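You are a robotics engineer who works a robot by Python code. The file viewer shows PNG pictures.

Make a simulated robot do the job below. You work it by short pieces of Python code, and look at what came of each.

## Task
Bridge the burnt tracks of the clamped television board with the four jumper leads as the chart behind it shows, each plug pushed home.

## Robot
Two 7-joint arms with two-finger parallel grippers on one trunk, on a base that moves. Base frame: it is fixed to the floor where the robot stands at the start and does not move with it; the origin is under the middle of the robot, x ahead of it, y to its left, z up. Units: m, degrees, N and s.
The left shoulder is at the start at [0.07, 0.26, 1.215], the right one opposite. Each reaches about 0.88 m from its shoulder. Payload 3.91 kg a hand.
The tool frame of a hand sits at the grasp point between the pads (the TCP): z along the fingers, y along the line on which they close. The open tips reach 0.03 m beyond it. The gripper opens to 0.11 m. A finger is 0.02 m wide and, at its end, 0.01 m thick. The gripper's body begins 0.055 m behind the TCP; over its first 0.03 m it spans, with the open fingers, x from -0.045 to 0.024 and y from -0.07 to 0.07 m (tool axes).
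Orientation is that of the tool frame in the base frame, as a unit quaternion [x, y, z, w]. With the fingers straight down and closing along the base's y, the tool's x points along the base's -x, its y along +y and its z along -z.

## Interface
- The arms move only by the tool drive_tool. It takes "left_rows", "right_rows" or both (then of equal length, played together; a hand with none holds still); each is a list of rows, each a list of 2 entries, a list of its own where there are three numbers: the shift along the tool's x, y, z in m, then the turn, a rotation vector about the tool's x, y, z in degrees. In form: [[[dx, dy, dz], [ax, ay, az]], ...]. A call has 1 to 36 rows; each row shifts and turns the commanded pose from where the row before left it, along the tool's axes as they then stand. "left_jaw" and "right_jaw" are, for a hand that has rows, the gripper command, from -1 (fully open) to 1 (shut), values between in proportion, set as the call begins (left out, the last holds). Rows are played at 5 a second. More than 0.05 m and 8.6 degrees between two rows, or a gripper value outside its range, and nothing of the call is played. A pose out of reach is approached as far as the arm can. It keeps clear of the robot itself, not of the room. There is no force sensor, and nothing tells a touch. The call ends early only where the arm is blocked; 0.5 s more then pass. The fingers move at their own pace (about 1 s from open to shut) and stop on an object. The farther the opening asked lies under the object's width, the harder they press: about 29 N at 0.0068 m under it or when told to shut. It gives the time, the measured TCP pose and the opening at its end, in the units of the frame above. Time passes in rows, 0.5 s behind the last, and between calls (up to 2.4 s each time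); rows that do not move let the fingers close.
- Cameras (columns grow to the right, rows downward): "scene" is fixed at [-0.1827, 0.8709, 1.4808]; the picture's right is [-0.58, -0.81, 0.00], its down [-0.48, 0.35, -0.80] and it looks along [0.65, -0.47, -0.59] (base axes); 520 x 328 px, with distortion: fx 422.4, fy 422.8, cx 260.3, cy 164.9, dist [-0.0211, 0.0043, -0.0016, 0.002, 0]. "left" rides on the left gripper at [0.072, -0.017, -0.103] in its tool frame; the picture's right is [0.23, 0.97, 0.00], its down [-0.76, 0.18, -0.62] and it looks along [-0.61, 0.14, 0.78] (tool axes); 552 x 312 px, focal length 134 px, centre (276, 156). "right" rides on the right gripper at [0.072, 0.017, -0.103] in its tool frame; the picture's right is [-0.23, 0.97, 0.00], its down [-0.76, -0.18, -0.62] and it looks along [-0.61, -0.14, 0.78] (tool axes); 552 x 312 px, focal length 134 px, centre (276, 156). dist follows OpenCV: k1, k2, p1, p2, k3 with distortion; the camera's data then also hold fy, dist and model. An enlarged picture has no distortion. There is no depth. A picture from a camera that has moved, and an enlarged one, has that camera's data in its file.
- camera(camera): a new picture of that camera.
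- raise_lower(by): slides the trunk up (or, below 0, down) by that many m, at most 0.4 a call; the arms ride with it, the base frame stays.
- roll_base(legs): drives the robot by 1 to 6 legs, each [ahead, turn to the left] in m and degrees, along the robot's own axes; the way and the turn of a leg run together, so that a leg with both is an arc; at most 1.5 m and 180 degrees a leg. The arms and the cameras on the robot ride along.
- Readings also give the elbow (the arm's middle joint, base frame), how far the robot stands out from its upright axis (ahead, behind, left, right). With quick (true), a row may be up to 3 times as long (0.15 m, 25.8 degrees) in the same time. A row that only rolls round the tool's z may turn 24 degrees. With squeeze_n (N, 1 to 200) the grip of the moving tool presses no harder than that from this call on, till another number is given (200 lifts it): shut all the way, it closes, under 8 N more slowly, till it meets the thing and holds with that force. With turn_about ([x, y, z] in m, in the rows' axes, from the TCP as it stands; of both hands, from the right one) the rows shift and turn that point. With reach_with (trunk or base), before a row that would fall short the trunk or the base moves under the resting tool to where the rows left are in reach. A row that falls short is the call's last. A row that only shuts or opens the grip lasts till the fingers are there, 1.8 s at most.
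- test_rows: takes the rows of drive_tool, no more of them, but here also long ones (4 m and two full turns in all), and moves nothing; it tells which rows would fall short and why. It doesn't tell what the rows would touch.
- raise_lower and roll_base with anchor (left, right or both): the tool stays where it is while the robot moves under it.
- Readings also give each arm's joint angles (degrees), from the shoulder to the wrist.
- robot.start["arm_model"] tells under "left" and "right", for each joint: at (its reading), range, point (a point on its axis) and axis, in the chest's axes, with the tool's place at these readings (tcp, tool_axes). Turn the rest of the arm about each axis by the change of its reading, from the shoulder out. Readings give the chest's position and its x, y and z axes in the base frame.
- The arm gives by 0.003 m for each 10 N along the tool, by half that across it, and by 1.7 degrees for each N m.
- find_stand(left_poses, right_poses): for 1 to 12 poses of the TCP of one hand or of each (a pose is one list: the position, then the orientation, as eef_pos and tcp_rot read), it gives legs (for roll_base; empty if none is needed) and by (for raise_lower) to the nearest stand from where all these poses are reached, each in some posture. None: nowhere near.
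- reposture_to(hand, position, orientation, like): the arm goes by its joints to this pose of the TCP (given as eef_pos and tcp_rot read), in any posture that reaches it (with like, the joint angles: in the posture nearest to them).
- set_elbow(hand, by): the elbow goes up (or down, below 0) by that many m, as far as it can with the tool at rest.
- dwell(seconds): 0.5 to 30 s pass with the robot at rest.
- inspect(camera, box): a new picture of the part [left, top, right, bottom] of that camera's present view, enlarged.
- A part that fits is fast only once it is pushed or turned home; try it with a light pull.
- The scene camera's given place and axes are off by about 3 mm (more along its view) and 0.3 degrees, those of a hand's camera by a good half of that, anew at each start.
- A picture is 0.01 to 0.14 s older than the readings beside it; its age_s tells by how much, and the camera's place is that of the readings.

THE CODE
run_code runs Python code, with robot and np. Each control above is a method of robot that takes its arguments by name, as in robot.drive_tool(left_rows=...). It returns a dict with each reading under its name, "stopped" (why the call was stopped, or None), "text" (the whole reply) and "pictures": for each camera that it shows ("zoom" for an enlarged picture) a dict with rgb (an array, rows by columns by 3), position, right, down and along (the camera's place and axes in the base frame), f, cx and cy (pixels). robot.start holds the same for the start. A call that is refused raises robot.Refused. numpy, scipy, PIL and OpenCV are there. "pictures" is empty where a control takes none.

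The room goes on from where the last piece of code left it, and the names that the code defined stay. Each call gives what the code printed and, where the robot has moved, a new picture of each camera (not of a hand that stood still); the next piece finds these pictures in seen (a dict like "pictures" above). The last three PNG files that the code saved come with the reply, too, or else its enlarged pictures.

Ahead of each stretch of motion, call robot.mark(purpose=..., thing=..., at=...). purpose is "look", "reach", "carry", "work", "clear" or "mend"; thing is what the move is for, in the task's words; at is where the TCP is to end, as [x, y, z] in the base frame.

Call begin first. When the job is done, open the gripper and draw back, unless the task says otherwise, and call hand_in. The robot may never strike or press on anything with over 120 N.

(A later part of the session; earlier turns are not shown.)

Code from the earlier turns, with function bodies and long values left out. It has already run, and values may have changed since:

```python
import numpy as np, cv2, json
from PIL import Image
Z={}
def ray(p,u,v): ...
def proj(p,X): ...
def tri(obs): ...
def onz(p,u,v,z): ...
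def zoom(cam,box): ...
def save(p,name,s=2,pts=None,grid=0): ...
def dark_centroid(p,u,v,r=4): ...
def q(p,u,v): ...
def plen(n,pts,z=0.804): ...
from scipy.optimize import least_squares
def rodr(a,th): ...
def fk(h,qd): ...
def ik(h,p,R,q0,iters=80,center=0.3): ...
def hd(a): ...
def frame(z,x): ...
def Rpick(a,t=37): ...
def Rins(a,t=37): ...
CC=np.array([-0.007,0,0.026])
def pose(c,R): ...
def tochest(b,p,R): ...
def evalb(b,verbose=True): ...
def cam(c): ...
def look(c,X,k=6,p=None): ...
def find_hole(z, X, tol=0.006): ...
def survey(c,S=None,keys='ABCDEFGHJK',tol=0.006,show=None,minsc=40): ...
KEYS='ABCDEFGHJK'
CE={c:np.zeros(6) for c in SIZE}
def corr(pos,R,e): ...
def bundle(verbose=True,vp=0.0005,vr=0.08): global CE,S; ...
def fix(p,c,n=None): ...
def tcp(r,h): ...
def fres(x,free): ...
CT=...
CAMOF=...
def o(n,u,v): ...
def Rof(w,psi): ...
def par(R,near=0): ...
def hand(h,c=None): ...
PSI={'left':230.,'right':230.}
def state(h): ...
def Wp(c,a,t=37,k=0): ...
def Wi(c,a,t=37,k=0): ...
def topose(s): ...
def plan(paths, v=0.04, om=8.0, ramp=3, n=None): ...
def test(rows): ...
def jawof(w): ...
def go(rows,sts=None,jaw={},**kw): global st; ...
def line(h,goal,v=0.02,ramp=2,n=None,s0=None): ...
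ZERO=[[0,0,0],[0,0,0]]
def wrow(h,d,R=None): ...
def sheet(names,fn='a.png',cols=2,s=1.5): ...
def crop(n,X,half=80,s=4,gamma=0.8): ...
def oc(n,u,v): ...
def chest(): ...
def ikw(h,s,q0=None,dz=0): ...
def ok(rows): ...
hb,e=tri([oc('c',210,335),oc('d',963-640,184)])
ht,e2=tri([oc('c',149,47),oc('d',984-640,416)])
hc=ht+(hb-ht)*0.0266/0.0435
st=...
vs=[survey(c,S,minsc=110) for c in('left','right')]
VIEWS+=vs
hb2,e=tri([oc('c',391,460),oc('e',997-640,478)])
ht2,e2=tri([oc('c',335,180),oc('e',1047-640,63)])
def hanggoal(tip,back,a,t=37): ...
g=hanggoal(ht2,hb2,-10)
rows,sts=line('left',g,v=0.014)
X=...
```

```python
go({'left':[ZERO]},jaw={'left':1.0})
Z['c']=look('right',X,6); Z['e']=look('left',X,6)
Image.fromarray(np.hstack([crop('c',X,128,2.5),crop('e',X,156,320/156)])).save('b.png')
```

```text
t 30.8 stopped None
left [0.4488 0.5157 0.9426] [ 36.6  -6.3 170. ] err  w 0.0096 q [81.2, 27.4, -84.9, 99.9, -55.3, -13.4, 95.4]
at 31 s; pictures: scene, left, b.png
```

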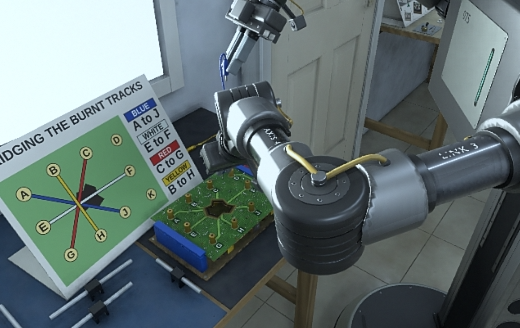

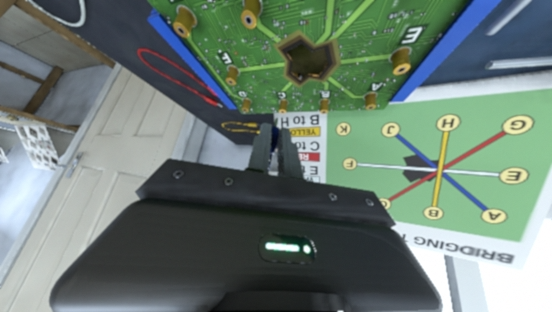

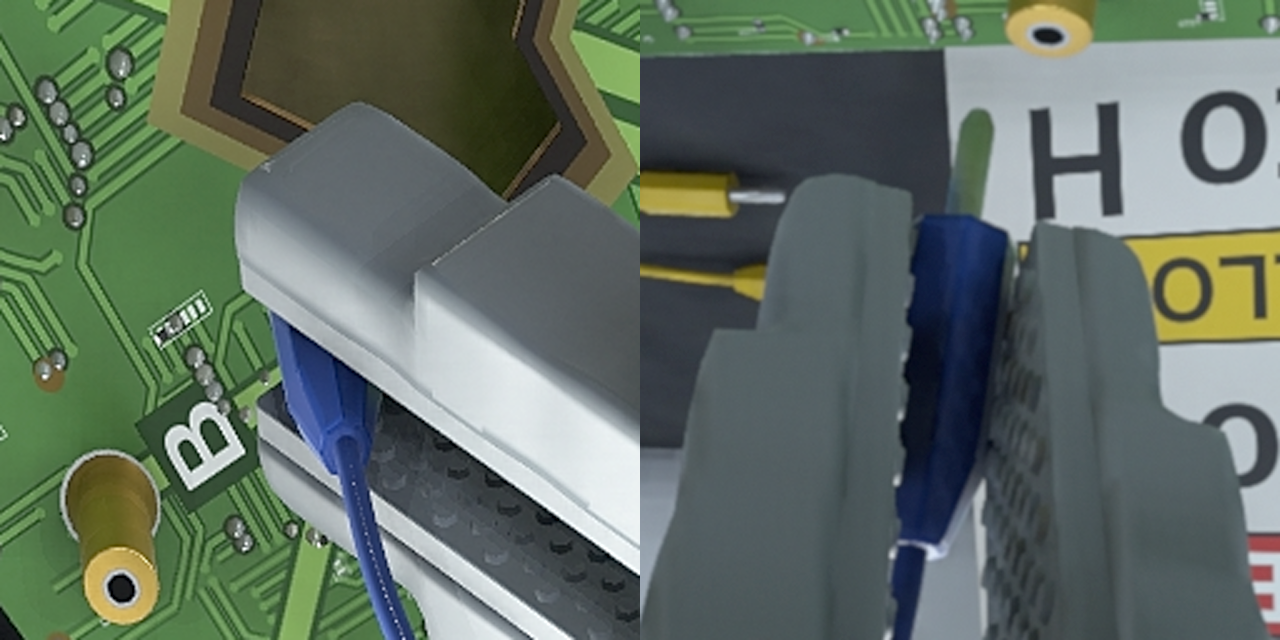

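```python
p,R=hand('left'); bk,e=tri([oc('c',344,450),oc('e',915-640,548)]); print('back tool',R.T@(bk-p),e)
o_,d_=ray(*oc('e',979-640,109)); tt=np.linspace(0.14,0.19,501); Pn=o_+tt[:,None]*d_
i=np.argmin(np.linalg.norm(Pn-(bk+ht2-hb2),axis=1)); print('tip tool',R.T@(Pn[i]-p),np.linalg.norm(Pn[i]-bk),Pn[i]-bk)
PL={'left':(R.T@(Pn[i]-p),R.T@(Pn[i]-bk)/np.linalg.norm(Pn[i]-bk)),'right':(np.array([0.0076,0.0003,0.0468]),np.array([0.5911,0.0,0.8063]))}
def hover(h,k,a,dz,kk=None):
    tip,ax=PL[h]; t=np.degrees(np.arctan2(ax[0],ax[2])); s=Wi([0,0,0],a,t,k=(-1 if h=='right' else 0)); R=Rof(s[3:5],s[5])
    s[:3]=S[k]+[0,0,dz]-R@tip+R@CC; return s
gl=hover('left','A',-10,0.006); gr=hover('right','J',90,0.006); print(gl,gr)
sl,sr=state('left'),state('right')
ml=gl.copy(); ml[2]+=0.014; mr=(sr+gr)/2; mr[:3]=[0.435,0.478,1.035]
rows,sts=plan({'left':([0,0.55,1],[sl,ml,gl]),'right':([0,0.5,1],[sr,mr,gr])},v=0.024)
print(np.round(np.linalg.norm(sts['left'][:,:3]-sts['right'][:,:3],axis=1),3))
if ok(rows):
    robot.mark(purpose='carry',thing='blue jumper lead, to sockets A and J',at=topose(gr)[0].tolist())
    go(rows,sts)
```

```text
back tool [-0.0132  0.0001  0.0093] [0.2, 0.2]
tip tool [ 0.0123 -0.0003  0.045 ] 0.04387315941106859 [ 0.0012 -0.0005 -0.0439]
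[  0.4695   0.6399   0.9037  34.885   -6.1512 170.    ] [  0.3824   0.4864   0.9024   0.      36.2452 -90.    ]
[0.216 0.215 0.211 0.207 0.204 0.203 0.204 0.204 0.201 0.193 0.185 0.18  0.176 0.175 0.175 0.176 0.176]
16 rows: every row is in reach
t 34.4 stopped None
left [0.47   0.6412 0.9029] [ 34.8  -6.2 169.8] err [ 0.5  1.3 -0.8 -0.1 -0.1 -0.2] w 0.0096 q [81.7, 24.0, -89.1, 68.9, -51.1, 3.9, 73.8]
right [0.3817 0.4871 0.9027] [ -0.1  36.6 -89.7] err [-0.7  0.8  0.3 -0.1  0.4  0.3] w 0.0093 q [90.5, 6.7, -106.3, 107.8, -52.8, -35.3, 142.4]
at 34 s; pictures: scene, right, left
```

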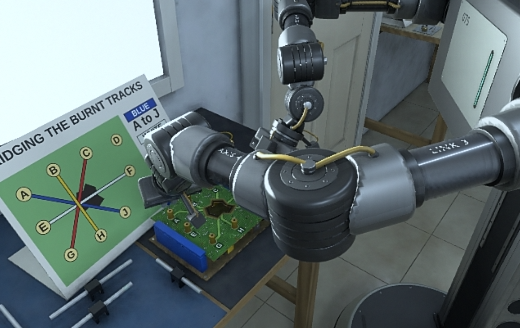

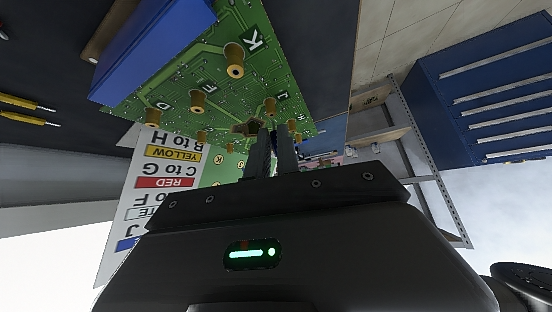

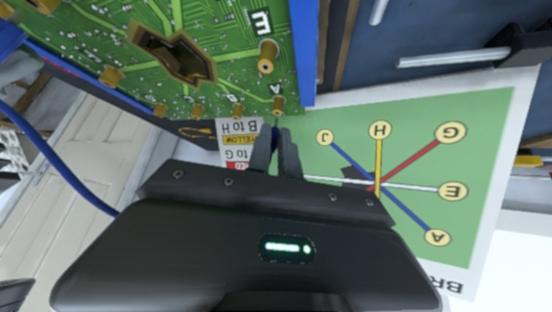

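```python
vs=[survey(c,S,minsc=110,tol=0.003) for c in('left','right')]
Image.fromarray(np.vstack([v['tiles'] for v in vs])).save('t.png')
def views(k,cams,fn,dz=0.008):
    X=S[k]+[0,0,dz]; ims=[]
    for c in cams:
        n=k+c[0]; Z[n]=look(c,X,6); CAMOF[n]=c; ims.append(crop(n,X,100,2.5 if len(cams)>2 else 3.2))
    Image.fromarray(np.hstack(ims)).save(fn)
views('A',['left','right','scene'],'a.png'); views('J',['right','left','scene'],'b.png')
```

```text
at 34 s; pictures: t.png, a.png, b.png
```

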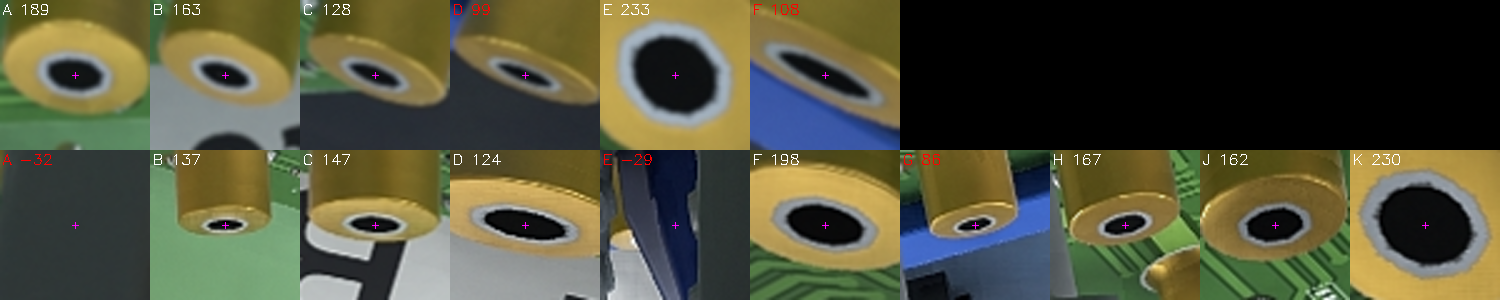

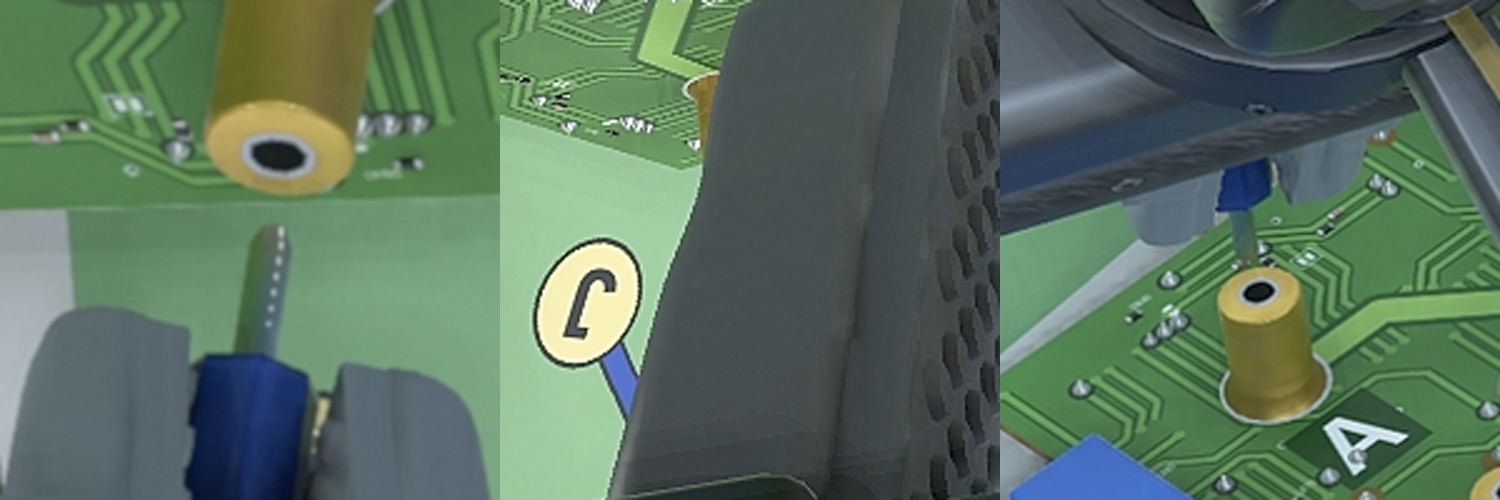

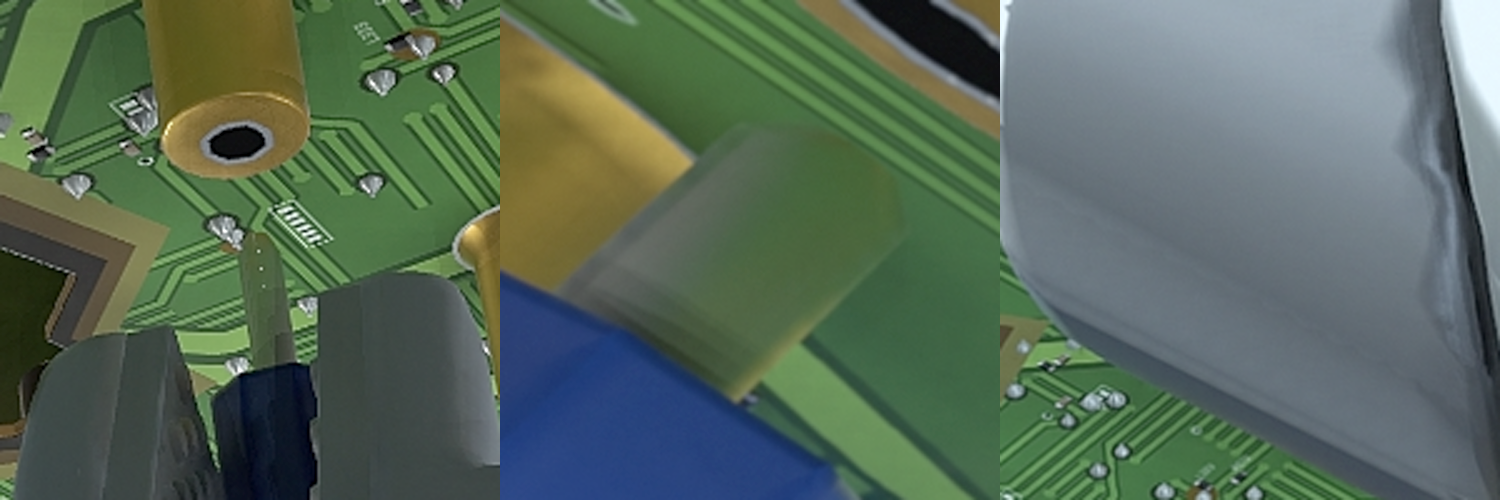

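```python
def pnp(v,vp=0.0005,vr=0.05):
    pos0,R0=corr(v['pos'],v['R'],CE[v['cam']])
    def res(n):
        pos,R=corr(pos0,R0,n); r=[]
        for k,(a,b) in v['obs'].items():
            d=R.T@(S[k]-pos); w=800/0.3/(1+a*a+b*b); r+=[(d[0]/d[2]-a)*w,(d[1]/d[2]-b)*w]
        return np.r_[r,n[:3]/vp,n[3:]/np.radians(vr)]
    so=least_squares(res,np.zeros(6),loss='soft_l1',f_scale=1.5,x_scale=0.001)
    return so.x,np.round(so.fun[:-6]*0.3,1)
NV={'scene':None}
for v in vs:
    NV[v['cam']],rr=pnp(v); print(v['cam'],v['R']@NV[v['cam']][:3]*1e3,np.degrees(NV[v['cam']][3:]),rr)
def oc(n,u,v):
    u0,v0,s=Z[n]['o']; return (fix(Z[n],CAMOF[n],NV.get(CAMOF[n])),u0+u/s,v0+v/s)
def pc(n,X):
    u0,v0,s=Z[n]['o']; return (proj(fix(Z[n],CAMOF[n],NV.get(CAMOF[n])),X)-[u0,v0])*s
def handn(h):
    c=fix(cam(h),h,NV.get(h)); Rc=np.c_[c['right'],c['down'],c['along']]
    u,_,vt=np.linalg.svd(Rc@CT[h][1].T); R=u@vt
    return c['position']-R@CT[h][0],R
for h,k in(('left','A'),('right','J')):
    p,R=handn(h); T=p+R@PL[h][0]; print(h,'tip - socket mm',(T-S[k])*1e3,'axis',R@PL[h][1])
    for c in 'lrs': print('   ',c,'tip',pc(k+c,T),'hole',pc(k+c,S[k]))
X,e=tri([oc('Al',274,224),oc('As',247,267)]); print('A tri',(X-S['A'])*1e3,e)
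Z['Jl']['o']=(0,0,2); save(Z['Jl'],'a.png',2); p,R=handn('right'); T=p+R@PL['right'][0]; print(pc('Jl',T),pc('Jl',S['J']))
Image.fromarray(np.hstack([crop('As',S['A']+[0,0,0.008],40,8),crop('Jr',S['J']+[0,0,0.008],64,5)])).save('b.png')
```

```text
left [-0.4713 -0.8123  0.8123] [-0.0319 -0.02   -0.0356] [-0.1 -0.  -0.1  0.1  0.   0.2  0.1 -0.1]
right [0.4889 0.999  0.9706] [0.0464 0.0738 0.0714] [ 0.1 -0.2  0.1 -0.2 -0.  -0.1 -0.2 -0.   0.2  0.1  0.   0.1 -0.1  0.2]
left tip - socket mm [0.072  0.406  6.1435] axis [-0.0028 -0.0083 -1.    ]
    l tip [273.1038 225.4068] hole [278.2689 156.0409]
    r tip [247.6182 234.1635] hole [243.7519 195.9633]
    s tip [250.0226 261.3479] hole [258.4898 292.3289]
right tip - socket mm [-0.4734  1.9292  7.2068] axis [-0.0007  0.0058 -0.9997]
    l tip [345.1696 138.8189] hole [439.7869  37.3869]
    r tip [259.8658 235.0063] hole [237.2976 143.2934]
    s tip [242.8166 262.9484] hole [252.6177 293.181 ]
A tri [0.4767 0.6784 5.4287] [0.4, 0.4]
[298.1357 111.0551] [373.8295  29.9095]
at 34 s; pictures: a.png, b.png
```

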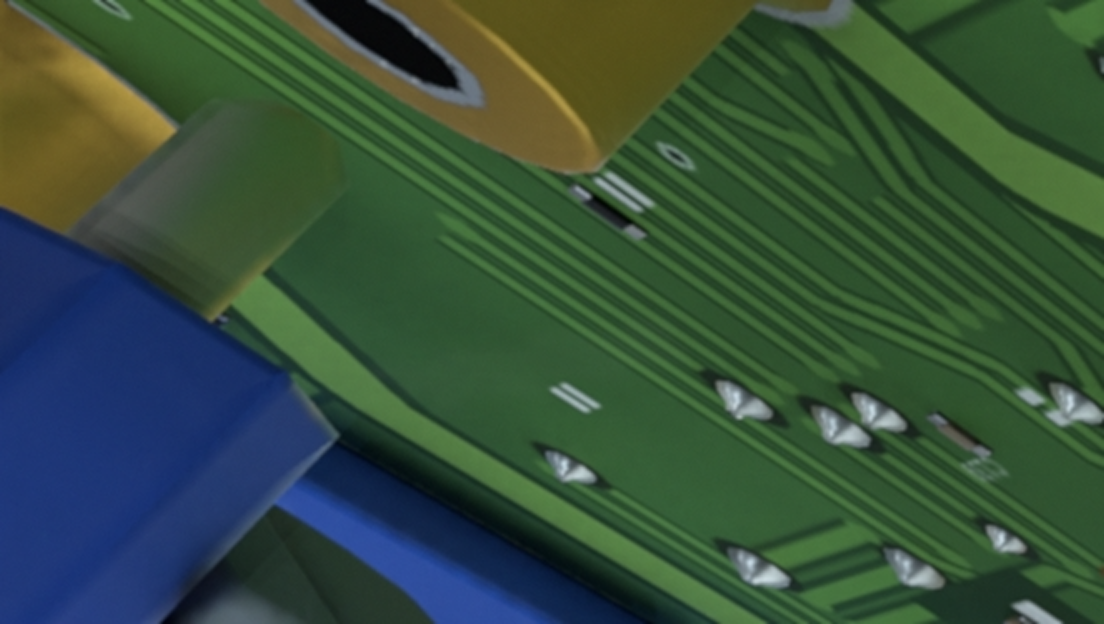

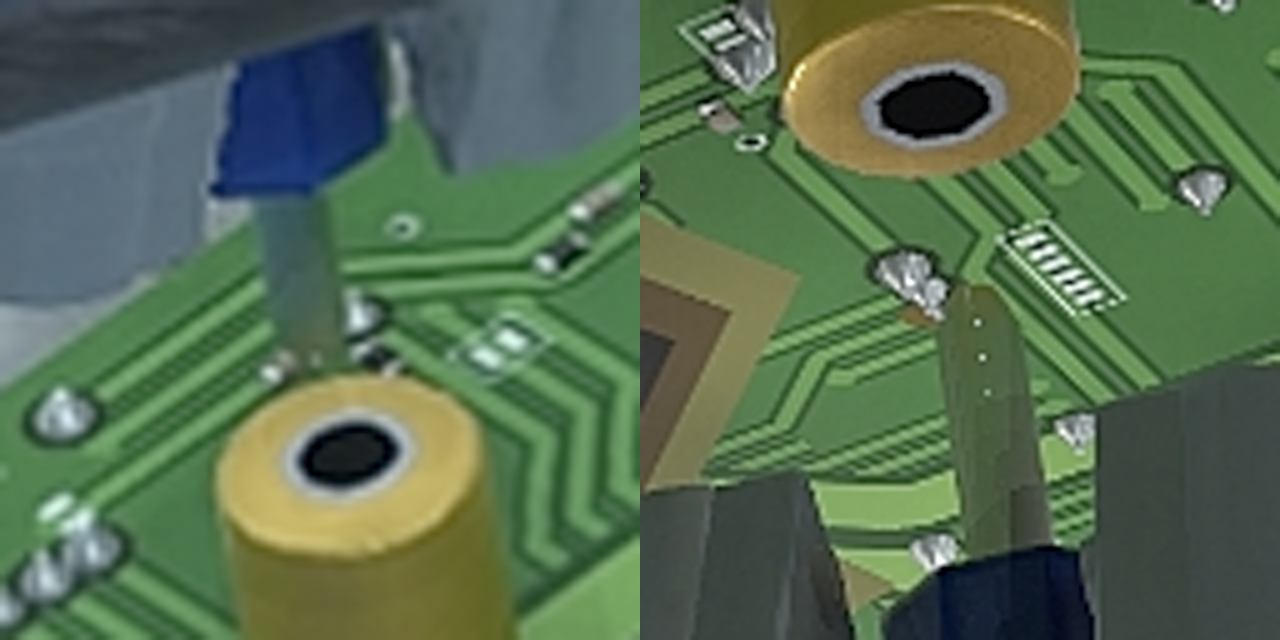

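```python
VIEWS+=vs; bundle(vp=0.0007,vr=0.06)
for v in vs: NV[v['cam']]=pnp(v,0.0008,0.07)[0]
def tipfit(h,k,obs,sig=0.0005):
    # obs: (name,u,v) in crop pixels; prior from the plug's place in the hand
    p,R=handn(h); T0=p+R@PL[h][0]
    def res(X):
        r=list((X-T0)/sig)
        for n,u,v in obs:
            o_,d=ray(*oc(n,u,v)); e=(X-o_)-d*((X-o_)@d); r+=list(e/(0.00012 if CAMOF[n]==h else 0.00025))
        return np.array(r)
    so=least_squares(res,T0,x_scale=0.001); X=so.x
    print(h,k,'prior',np.round((T0-S[k])*1e3,2),'fit',np.round((X-S[k])*1e3,2),'res',np.round(so.fun,1))
    PL[h]=(R.T@(X-p),PL[h][1]); return X-S[k]
print(pc('As',S['A']),pc('Jl',S['J']),pc('Jr',S['J']),pc('Al',S['A']))
dA=tipfit('left','A',[('Al',274,224),('As',313,376)])
dJ=tipfit('right','J',[('Jr',332,286),('Jl',305,117)])
```

```text
rms px 0.05756638546860976
scene [-0.96 -0.79 -2.97] [-0.147  0.237  0.37 ]
left [ 1.02 -0.53 -0.98] [-0.113 -0.004 -0.007]
right [1.74 0.24 1.57] [ 0.085 -0.047 -0.041]
  view left [-0.2   0.57 -0.06] [0.003 0.025 0.021] 10
  view right [ 0.47  0.64 -0.62] [-0.081  0.034 -0.028] 10
  view left [-0.61  0.18  0.51] [ 0.016  0.007 -0.026] 8
  view right [-0.17  0.08 -0.15] [ 0.005 -0.005 -0.045] 6
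  view right [-0.2  -0.61 -0.57] [ 0.086 -0.046 -0.005] 8
  view left [ 0.34 -0.59 -0.48] [-0.011 -0.02   0.041] 10
  view right [ 0.36 -0.25  0.49] [-0.021 -0.036  0.021] 6
  view left [-0.1  -0.46  0.31] [-0.022 -0.012 -0.037] 4
  view right [0.11 0.44 0.45] [0.024 0.047 0.054] 7
{'A': [0.4658, 0.6404, 0.8704], 'B': [0.4892, 0.5845, 0.8704], 'C': [0.5022, 0.5208, 0.8704], 'D': [0.5114, 0.4559, 0.8704], 'E': [0.4085, 0.6302, 0.8704], 'F': [0.4508, 0.45, 0.8704], 'G': [0.3512, 0.6044, 0.8704], 'H': [0.361, 0.5449, 0.8704], 'J': [0.3829, 0.4866, 0.8704], 'K': [0.3962, 0.4218, 0.8704]}
[347.0352 455.5921] [374.5202  29.941 ] [294.4031 106.16  ] [278.3051 155.9454]
left A prior [-0.21  0.42  6.35] fit [-0.22  0.58  6.13] res [-0.   0.3 -0.4 -0.4  0.9 -0.7  0.8 -2.   1.6]
right J prior [-0.51  1.69  7.38] fit [-0.23  1.66  7.16] res [ 0.5 -0.1 -0.4 -0.1  0.   0.1 -0.1 -0.1  0.1]
at 34 s; pictures: none, as the robot has not moved
```

```python
def steps(h,ds,R=None):
    R=handn(h)[1] if R is None else R
    return [[(R.T@np.array(d,float)).tolist(),[0,0,0]] for d in ds]
def down(d,to,n=2):
    return [[-d[0]/n,-d[1]/n,(to-d[2])/n]]*n
robot.mark(purpose='carry',thing='blue jumper lead, to sockets A and J',at=(handn('right')[0]-dJ+[0,0,0.001]).tolist())
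go({'left':steps('left',down(dA,0.001)),'right':steps('right',down(dJ,0.001))})
def fixviews(cams=('left','right'),skip=''):
    global vs
    vs=[survey(c,S,keys=[k for k in KEYS if k not in skip],minsc=110,tol=0.003) for c in cams]
    for v in vs:
        NV[v['cam']],rr=pnp(v,0.0008,0.07); print(v['cam'],list(v['obs']),'max res',np.abs(rr).max() if len(rr) else None)
def offs(h,k):
    p,R=handn(h); d=p+R@PL[h][0]-S[k]; print(h,k,'tip - socket mm',np.round(d*1e3,2),'axis',np.round(R@PL[h][1],3)); return d
def marks(n,im,pts):
    for X in pts:
        u,v=pc(n,X); cv2.drawMarker(im,(int(u),int(v)),(255,0,255),cv2.MARKER_CROSS,9,1)
    return im
def show(items,fn='a.png',dz=0.004):
    ims=[]
    for h,k,c,half in items:
        X=S[k]+[0,0,dz]; n=k+c[0]; Z[n]=look(c,X,6); CAMOF[n]=c
        pts=[S[k]]
        if h: p,R=handn(h); pts.append(p+R@PL[h][0])
        ims.append(marks(n,crop(n,X,half,200/half),pts))
    while len(ims)>4 and len(ims)%4: ims.append(np.zeros_like(ims[0]))
    Image.fromarray(np.vstack([np.hstack(ims[i:i+4]) for i in range(0,len(ims),4)])).save(fn)
fixviews(skip='AJ'); dA=offs('left','A'); dJ=offs('right','J')
show([('left','A','left',64),('left','A','scene',40),('right','J','right',64),('right','J','left',125)])
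```

```text
t 35.1 stopped None
left [0.4694 0.6396 0.8979] [ 34.7  -6.4 169.7] err  w 0.0096 q [81.2, 24.0, -89.2, 68.8, -50.7, 3.7, 73.4]
right [0.3823 0.4864 0.8974] [ -0.3  36.6 -89.7] err  w 0.0093 q [89.7, 6.8, -106.6, 107.6, -52.3, -36.0, 141.7]
left ['B', 'C', 'E'] max res 0.1
right ['B', 'C', 'D', 'F', 'H', 'K'] max res 0.1
left A tip - socket mm [-0.44  0.24  0.4 ] axis [-0.004 -0.01  -1.   ]
right J tip - socket mm [0.15 0.25 0.81] axis [-0.001  0.005 -1.   ]
at 35 s; pictures: scene, right, left, a.png
```

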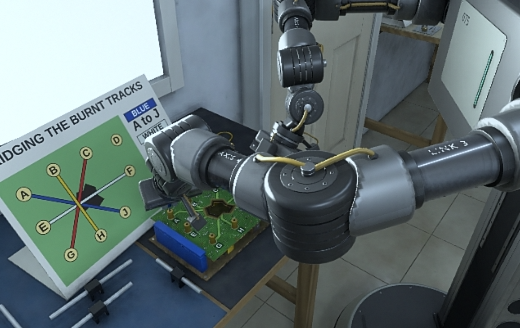

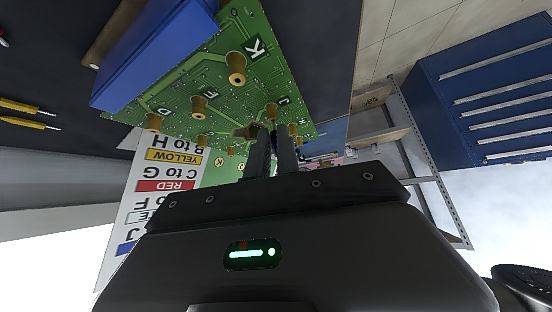

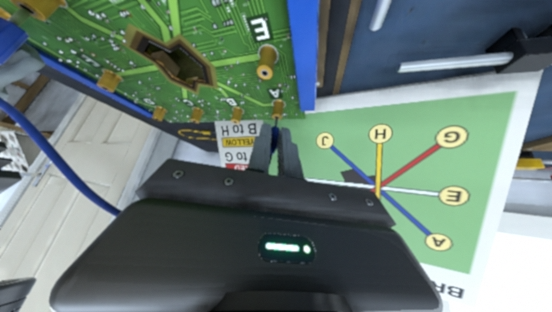

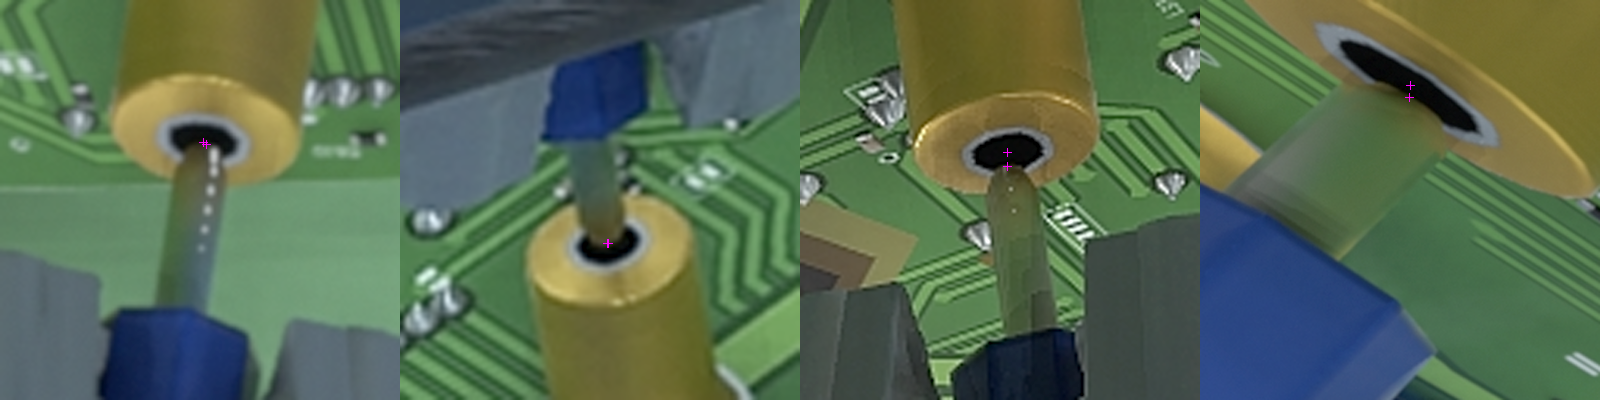

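```python
def press(h,d,a,over=0.003):
    tot=d[2]+0.013
    ds=[np.r_[-d[0]*0.7,-d[1]*0.7,-tot*0.1]]+[np.r_[0,0,-tot*0.225]]*4+[np.r_[0,0,-over/2]+0.29*over/2*hd(a)]*2
    return steps(h,ds)
robot.mark(purpose='work',thing='blue plugs, pressed home in A and J',at=(handn('right')[0]-[0,0,0.014]).tolist())
go({'left':press('left',dA,-10),'right':press('right',dJ,90)})
fixviews(skip='AJ'); dA=offs('left','A'); dJ=offs('right','J')
show([('left','A','left',64),('left','A','scene',40),('right','J','right',64),('right','J','left',150)])
```

```text
t 36.8 stopped None
left [0.4699 0.6399 0.8863] [ 35.1  -6.  170.1] err  w 0.0096 q [79.9, 23.6, -89.3, 67.7, -49.5, 3.3, 72.5]
right [0.3831 0.4866 0.8851] [ -0.2  37.  -89.8] err  w 0.0093 q [88.4, 6.8, -108.5, 106.6, -49.4, -37.2, 139.7]
left ['B', 'C', 'E'] max res 0.0
right ['B', 'C', 'D', 'E', 'F', 'G', 'K'] max res 0.1
left A tip - socket mm [ -0.37   0.03 -10.46] axis [ 0.002 -0.007 -1.   ]
right J tip - socket mm [ -0.04  -0.05 -12.18] axis [ 0.001  0.013 -1.   ]
at 37 s; pictures: scene, right, left, a.png
```

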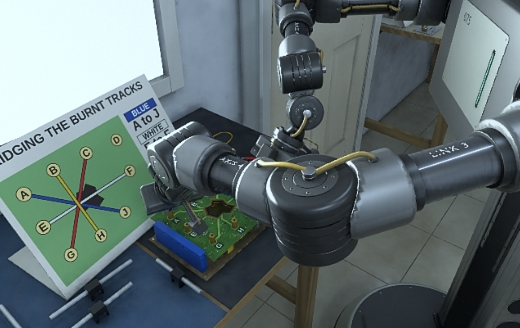

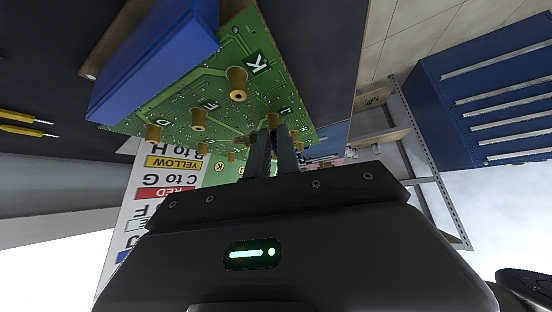

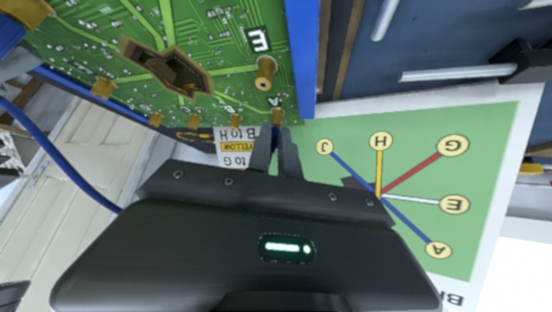

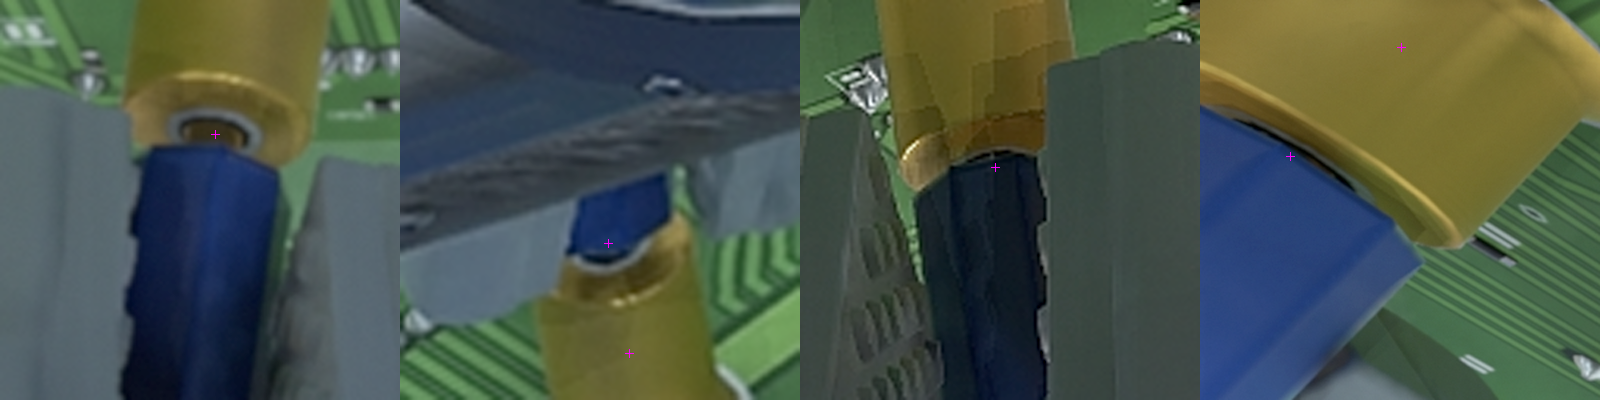

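```python
def more(h,d,a,n=3,lat=0.0):
    return steps(h,[np.r_[0,0,-d/n]+lat/n*hd(a)]*n)
go({'left':more('left',0.0047,-10,lat=0.0008),'right':more('right',0.0032,90,lat=0.0004)})
fixviews(skip='AJ'); dA=offs('left','A'); dJ=offs('right','J')
show([('left','A','left',64),('left','A','scene',40),('right','J','right',64),('right','J','left',150)])
```

```text
t 37.7 stopped None
left [0.469  0.6397 0.8833] [ 34.9  -6.1 169.9] err  w 0.0096 q [79.5, 23.3, -89.4, 66.9, -49.3, 3.6, 72.1]
right [0.3828 0.4866 0.8821] [ -0.1  37.  -89.7] err  w 0.0093 q [88.1, 6.8, -108.6, 106.4, -49.1, -37.4, 139.3]
left ['B', 'E'] max res 0.2
right ['B', 'C', 'D', 'E', 'F', 'G', 'K'] max res 0.1
left A tip - socket mm [ -0.69   0.15 -14.11] axis [-0.001 -0.007 -1.   ]
right J tip - socket mm [ -0.04  -0.05 -14.36] axis [ 0.001  0.012 -1.   ]
at 38 s; pictures: scene, left, a.png
```

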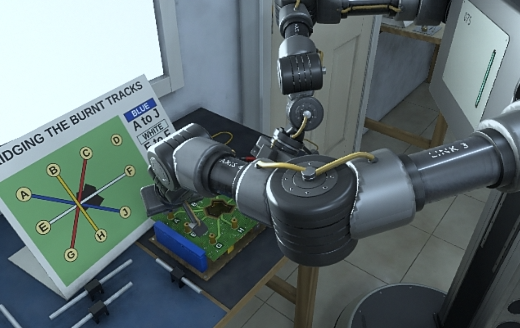

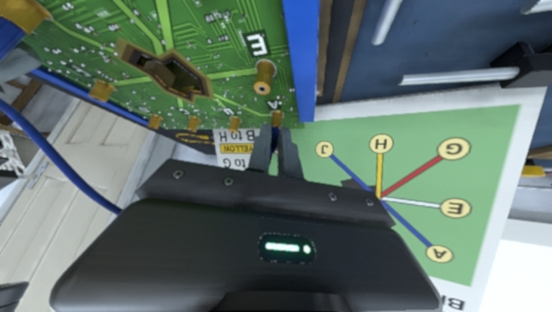

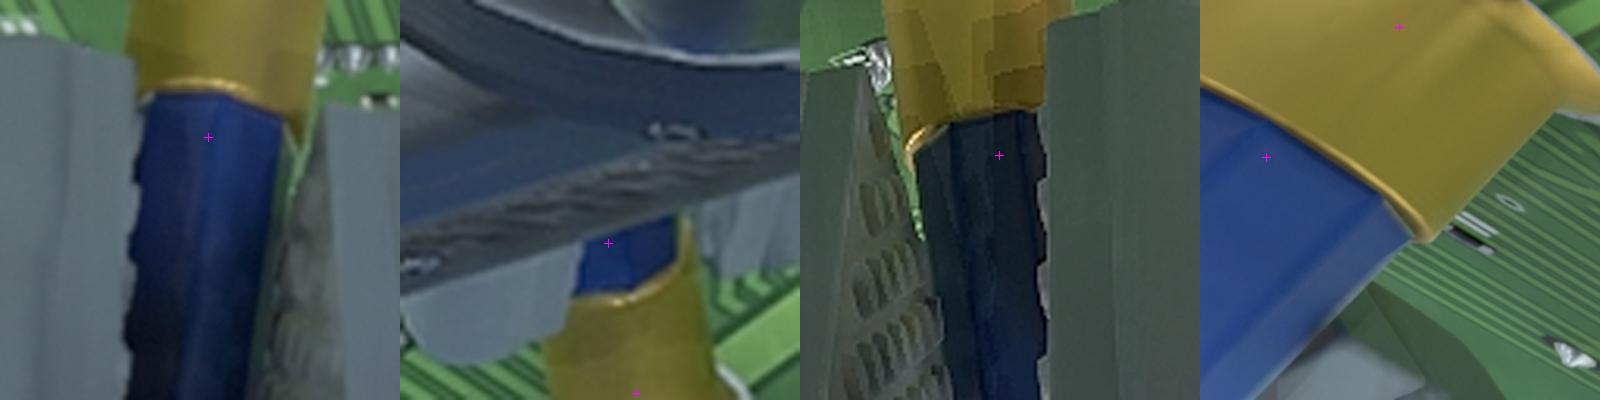

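```python
robot.mark(purpose='work',thing='blue plugs, light pull',at=(handn('right')[0]+[0,0,0.001]).tolist())
go({'left':more('left',-0.0075,-10,lat=-0.0017),'right':more('right',-0.0058,90,lat=-0.0013)})
fixviews(skip='AJ'); dA=offs('left','A'); dJ=offs('right','J')
show([('left','A','left',64),('left','A','scene',40),('right','J','right',64),('right','J','left',150)])
```

```text
t 38.6 stopped None
left [0.47   0.6407 0.8833] [ 34.7  -6.3 170. ] err  w 0.0096 q [79.8, 23.5, -89.2, 67.5, -49.8, 3.5, 72.4]
right [0.3819 0.4856 0.8814] [ -0.5  36.4 -89.7] err  w 0.0093 q [88.4, 6.9, -108.2, 106.7, -49.7, -36.7, 139.7]
left ['B', 'C', 'E'] max res 0.1
right ['B', 'C', 'D', 'E', 'F', 'G', 'K'] max res 0.2
left A tip - socket mm [ -0.51   0.1  -14.22] axis [-0.005 -0.011 -1.   ]
right J tip - socket mm [ -0.04  -0.09 -14.36] axis [-0.004  0.004 -1.   ]
at 39 s; pictures: scene, a.png
```

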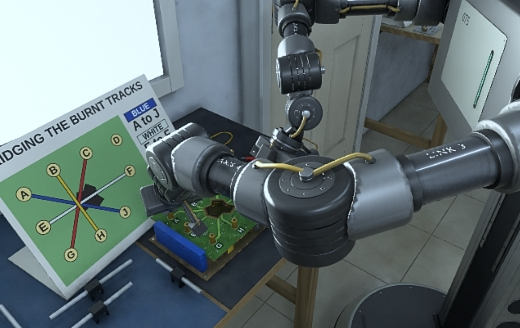

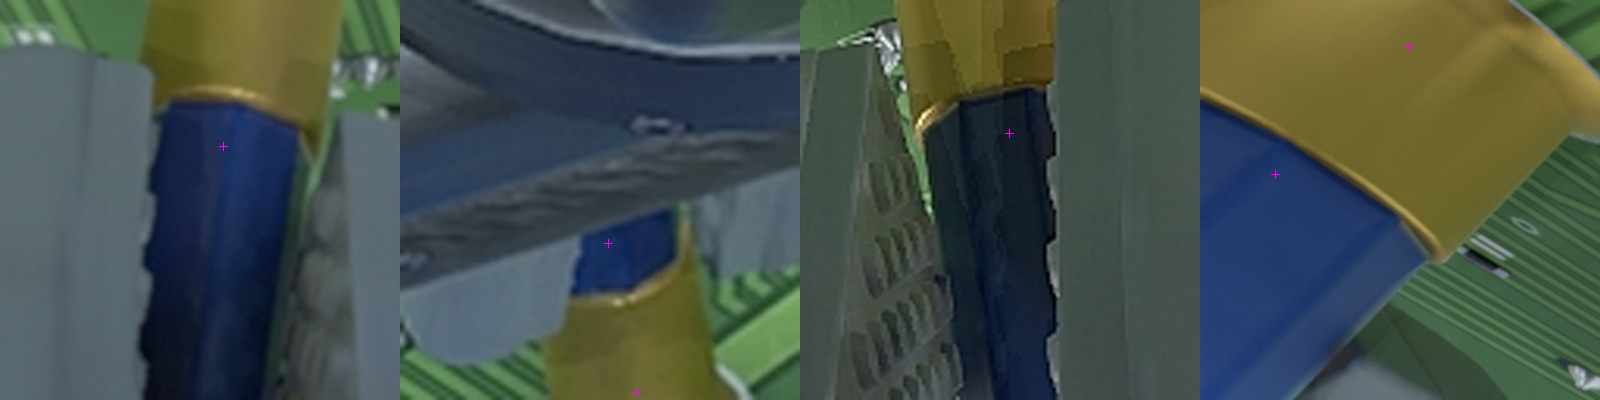

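```python
def back(s,d,up=0.0):
    R=Rof(s[3:5],s[5]); a=s.copy(); a[:3]+=-d*R[:,2]+[0,0,up]; return a
wt,wb=np.array([0.3756,0.3233,0.809]),np.array([0.3972,0.2859,0.809]); aw=np.degrees(np.arctan2(*(wt-wb)[1::-1])); print(aw)
sl,sr=state('left'),state('right')
gr=Wp(wt-0.0262*hd(aw)+[0,0,0.04],aw)
r1=back(sr,0.05,0.008); r2=(r1+gr)/2; r2[:3]=[0.41,0.365,0.945]; r3=r1+(gr-r1)*0.85; r3[:3]=[0.395,0.31,0.89]
l1=back(sl,0.05,0.008); gl=Wi([0.385,0.625,0.975],-15)
rows,sts=plan({'left':([0,0.12,0.45,1],[sl,l1,gl,gl]),'right':([0,0.12,0.55,0.85,1],[sr,r1,r2,r3,gr])},v=0.022,om=8.3)
rows={h:[ZERO]+r for h,r in rows.items()}
if ok(rows):
    robot.mark(purpose='clear',thing='blue plugs',at=topose(sts['right'][4])[0].tolist())
    print(np.round(sts['right'][:7],3))
```

```text
120.00815700634801
32 rows: every row is in reach
[[  0.382   0.486   0.881  -0.483  36.434 -89.653]
 [  0.382   0.484   0.885  -0.483  36.434 -89.653]
 [  0.382   0.479   0.894  -0.483  36.434 -89.653]
 [  0.382   0.471   0.91   -0.483  36.434 -89.653]
 [  0.382   0.459   0.928  -0.483  36.434 -89.653]
 [  0.384   0.443   0.934  -0.909  36.589 -86.218]
 [  0.387   0.431   0.937  -1.954  36.969 -77.797]]
at 39 s; pictures: scene
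```

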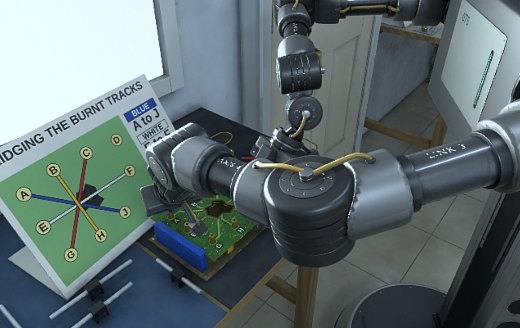

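```python
def release(hs,d=0.055,up=0.008):
    paths={}
    for h in hs: s=state(h); paths[h]=([0,1],[s,back(s,d,up)])
    rows,sts=plan(paths,v=0.022,ramp=2)
    return {h:[ZERO]+r for h,r in rows.items()},sts
rows,sts=release(('left','right'))
robot.mark(purpose='clear',thing='blue plugs',at=topose(sts['right'][-1])[0].tolist())
go(rows,sts,jaw={'left':jawof(0.032),'right':jawof(0.032)})
Z['a']=look('left',[0.43,0.57,0.9],1.6); Z['b']=look('right',[0.42,0.55,0.9],3); Z['c']=look('scene',[0.43,0.55,0.89],3)
sheet('abc',cols=2,s=1.4)
```

```text
t 40.7 stopped None
left [0.4395 0.6456 0.9384] [ 34.6  -6.2 169.9] err [ 0.7 -0.9  2.2 -0.1  0.1 -0.1] w 0.0316 q [84.5, 29.4, -88.0, 76.5, -54.1, 4.0, 76.9]
right [0.3843 0.4531 0.9362] [ -0.1  36.4 -90.3] err [ 2.   0.1  2.5  0.4 -0.  -0.6] w 0.0318 q [94.8, 8.8, -104.8, 117.3, -59.0, -35.5, 152.2]
at 41 s; pictures: scene, right, left, a.png
```

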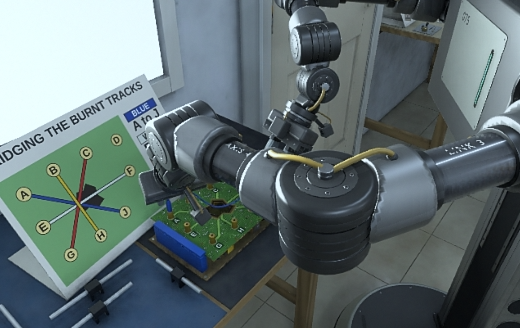

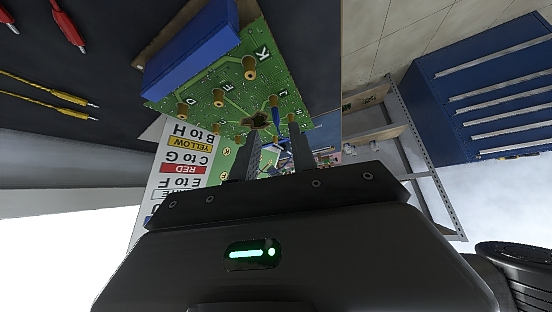

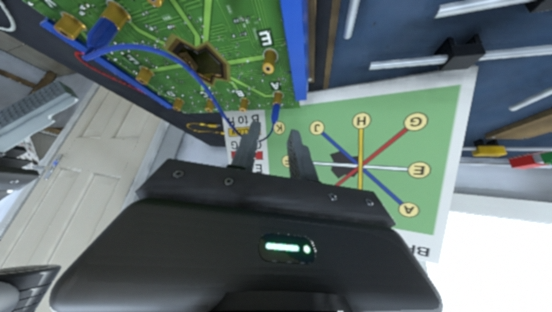

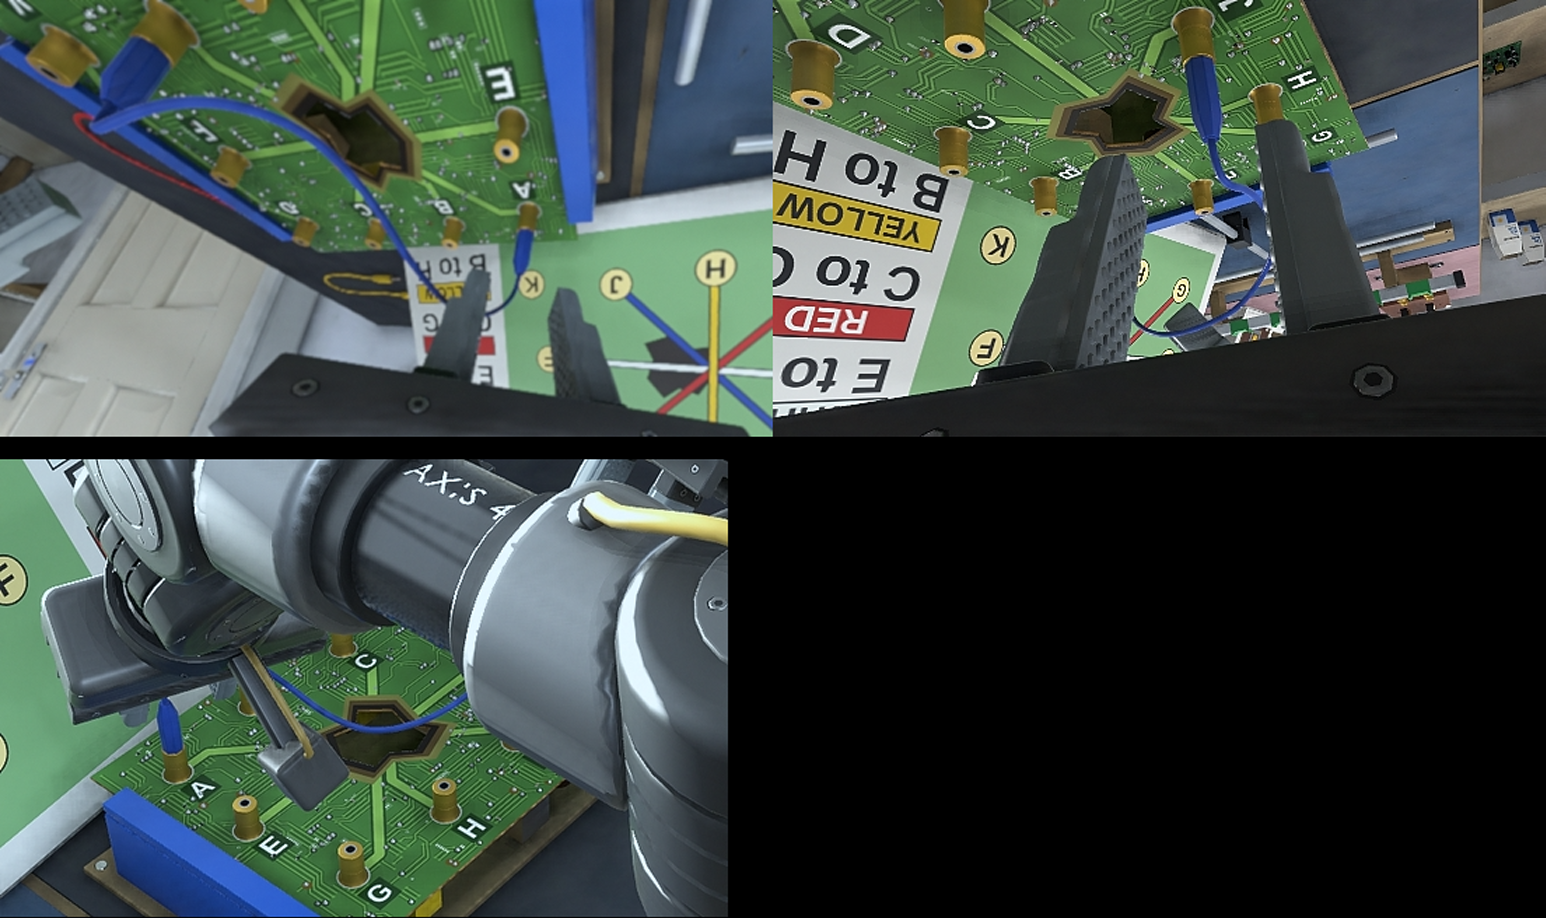

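```python
sl,sr=state('left'),state('right')
r2=(sr+gr)/2; r2[:3]=[0.41,0.365,0.945]; r3=sr+(gr-sr)*0.85; r3[:3]=[0.395,0.31,0.89]
gl=back(sl,0.06)
rows,sts=plan({'left':([0,0.2,1],[sl,gl,gl]),'right':([0,0.5,0.85,1],[sr,r2,r3,gr])},v=0.025,om=8.3,ramp=2)
if ok(rows):
    robot.mark(purpose='reach',thing='white jumper lead',at=topose(gr)[0].tolist())
    go(rows,sts)
    Z['p']=look('right',(wt+wb)/2,6); save(Z['p'],'a.png',2)
```

```text
27 rows: every row is in reach
t 46.6 stopped None
left [0.4044 0.6509 0.9863] [ 34.6  -6.3 170. ] err [-1.1 -0.8 -1.1 -0.  -0.1  0.1] w 0.0316 q [88.6, 34.9, -85.3, 83.5, -59.3, 5.5, 79.9]
right [0.3892 0.3004 0.8475] [-26.6  46.  120.3] err [ 0.5 -0.2 -1.5 -0.1  0.1  0.3] w 0.0318 q [62.7, 46.6, -104.1, 130.6, -11.9, -28.9, -115.7]
at 47 s; pictures: scene, right, left, a.png
```

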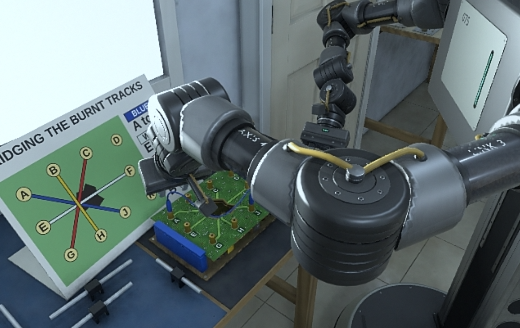

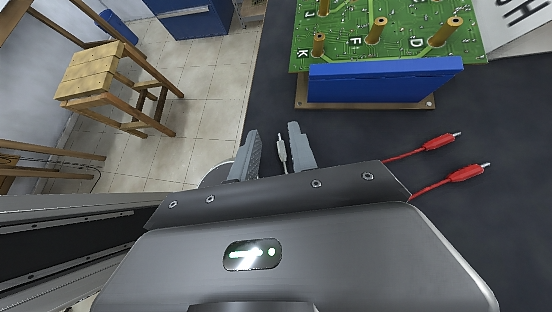

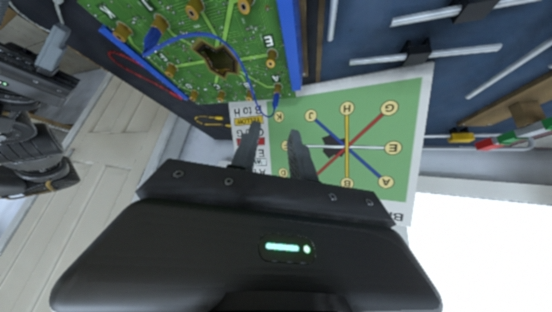

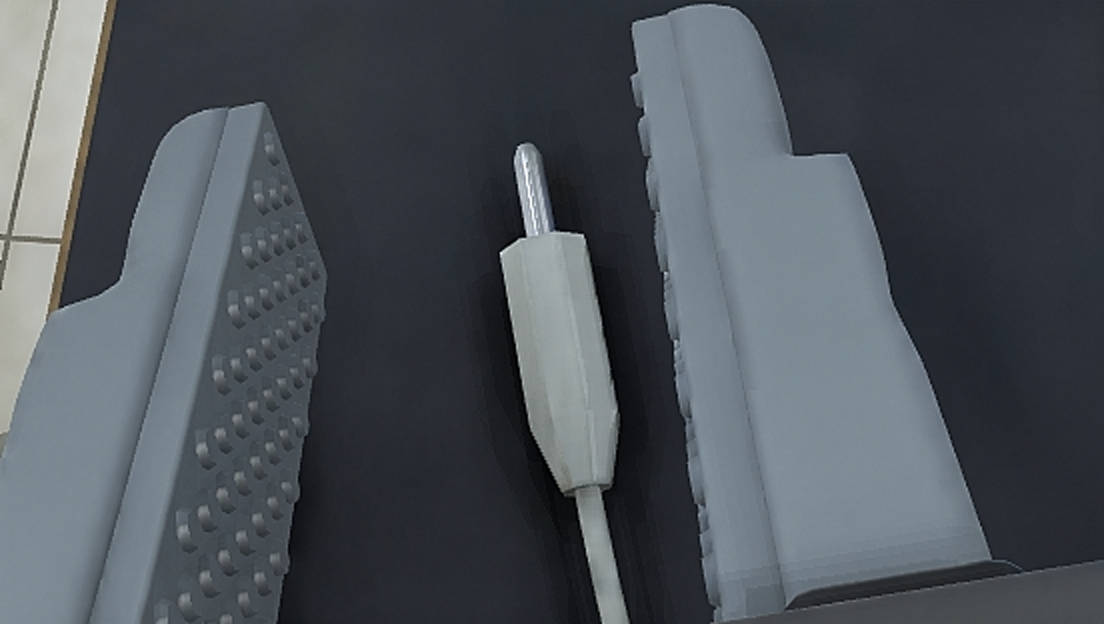

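```python
fixviews(skip='AJ')
NOF={'lw':VIEWS[1]['n'],'lr':VIEWS[1]['n'],'rw':VIEWS[2]['n'],'lby':VIEWS[3]['n']}
def o(n,u,v): return (fix(Z[n],CAMOF[n],NOF.get(n, NV.get(CAMOF[n]))),u/2,v/2)
print(tri([o('white',319,507),o('lw',761,320),o('rw',635,157)]),tri([o('white',319,507),o('lw',761,320),o('rw',635,157),o('p',526,142)]))
print(tri([o('white',510,556),o('lw',647,120),o('rw',595,68)]),tri([o('red',133,184),o('lr',627,529)]),tri([o('by',429,557),o('lby',876,323)]))
ZP=0.808
def staten(h):
    p,R=handn(h); w,psi=par(R,PSI[h]); return np.r_[p+R@CC,w,psi]
def lying(tip,bk,z=None):
    P=[onz(*o('p',*a),z or ZP) for a in(tip,bk)]; d=P[0]-P[1]; a=np.degrees(np.arctan2(d[1],d[0])); print('tip',P[0],'len',np.linalg.norm(d),'head',a)
    return P[0],a
T,aw=lying((526,142),(587,488)); print(staten('right'),state('right'),st['right_eef_pos'],handn('right')[0])
Z['a']=look('left',[0.42,0.57,0.9],2.5); save(Z['a'],'a.png',2)
```

```text
left ['B', 'C', 'D', 'E', 'F', 'G', 'H', 'K'] max res 0.1
right ['D', 'F', 'K'] max res 0.1
(array([0.3765, 0.324 , 0.8072]), [0.2, 0.3, 0.4]) (array([0.3763, 0.3242, 0.8075]), [0.2, 0.2, 0.6, 0.4])
(array([0.3422, 0.3032, 0.8074]), [0.3, 0.3, 0.1]) (array([0.6089, 0.3623, 0.8073]), [0.1, 0.1]) (array([0.6879, 0.4548, 0.8064]), [0.3, 0.3])
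tip [0.3762 0.3243 0.808 ] len 0.043799167064749595 head 121.3157522754718
[  0.3891   0.2999   0.848  -26.5929  46.0159 120.3492] [  0.3892   0.3004   0.8475 -26.5967  46.0139 120.3413] [0.3992, 0.2869, 0.8695] [0.3973 0.2855 0.8692]
at 47 s; pictures: a.png
```

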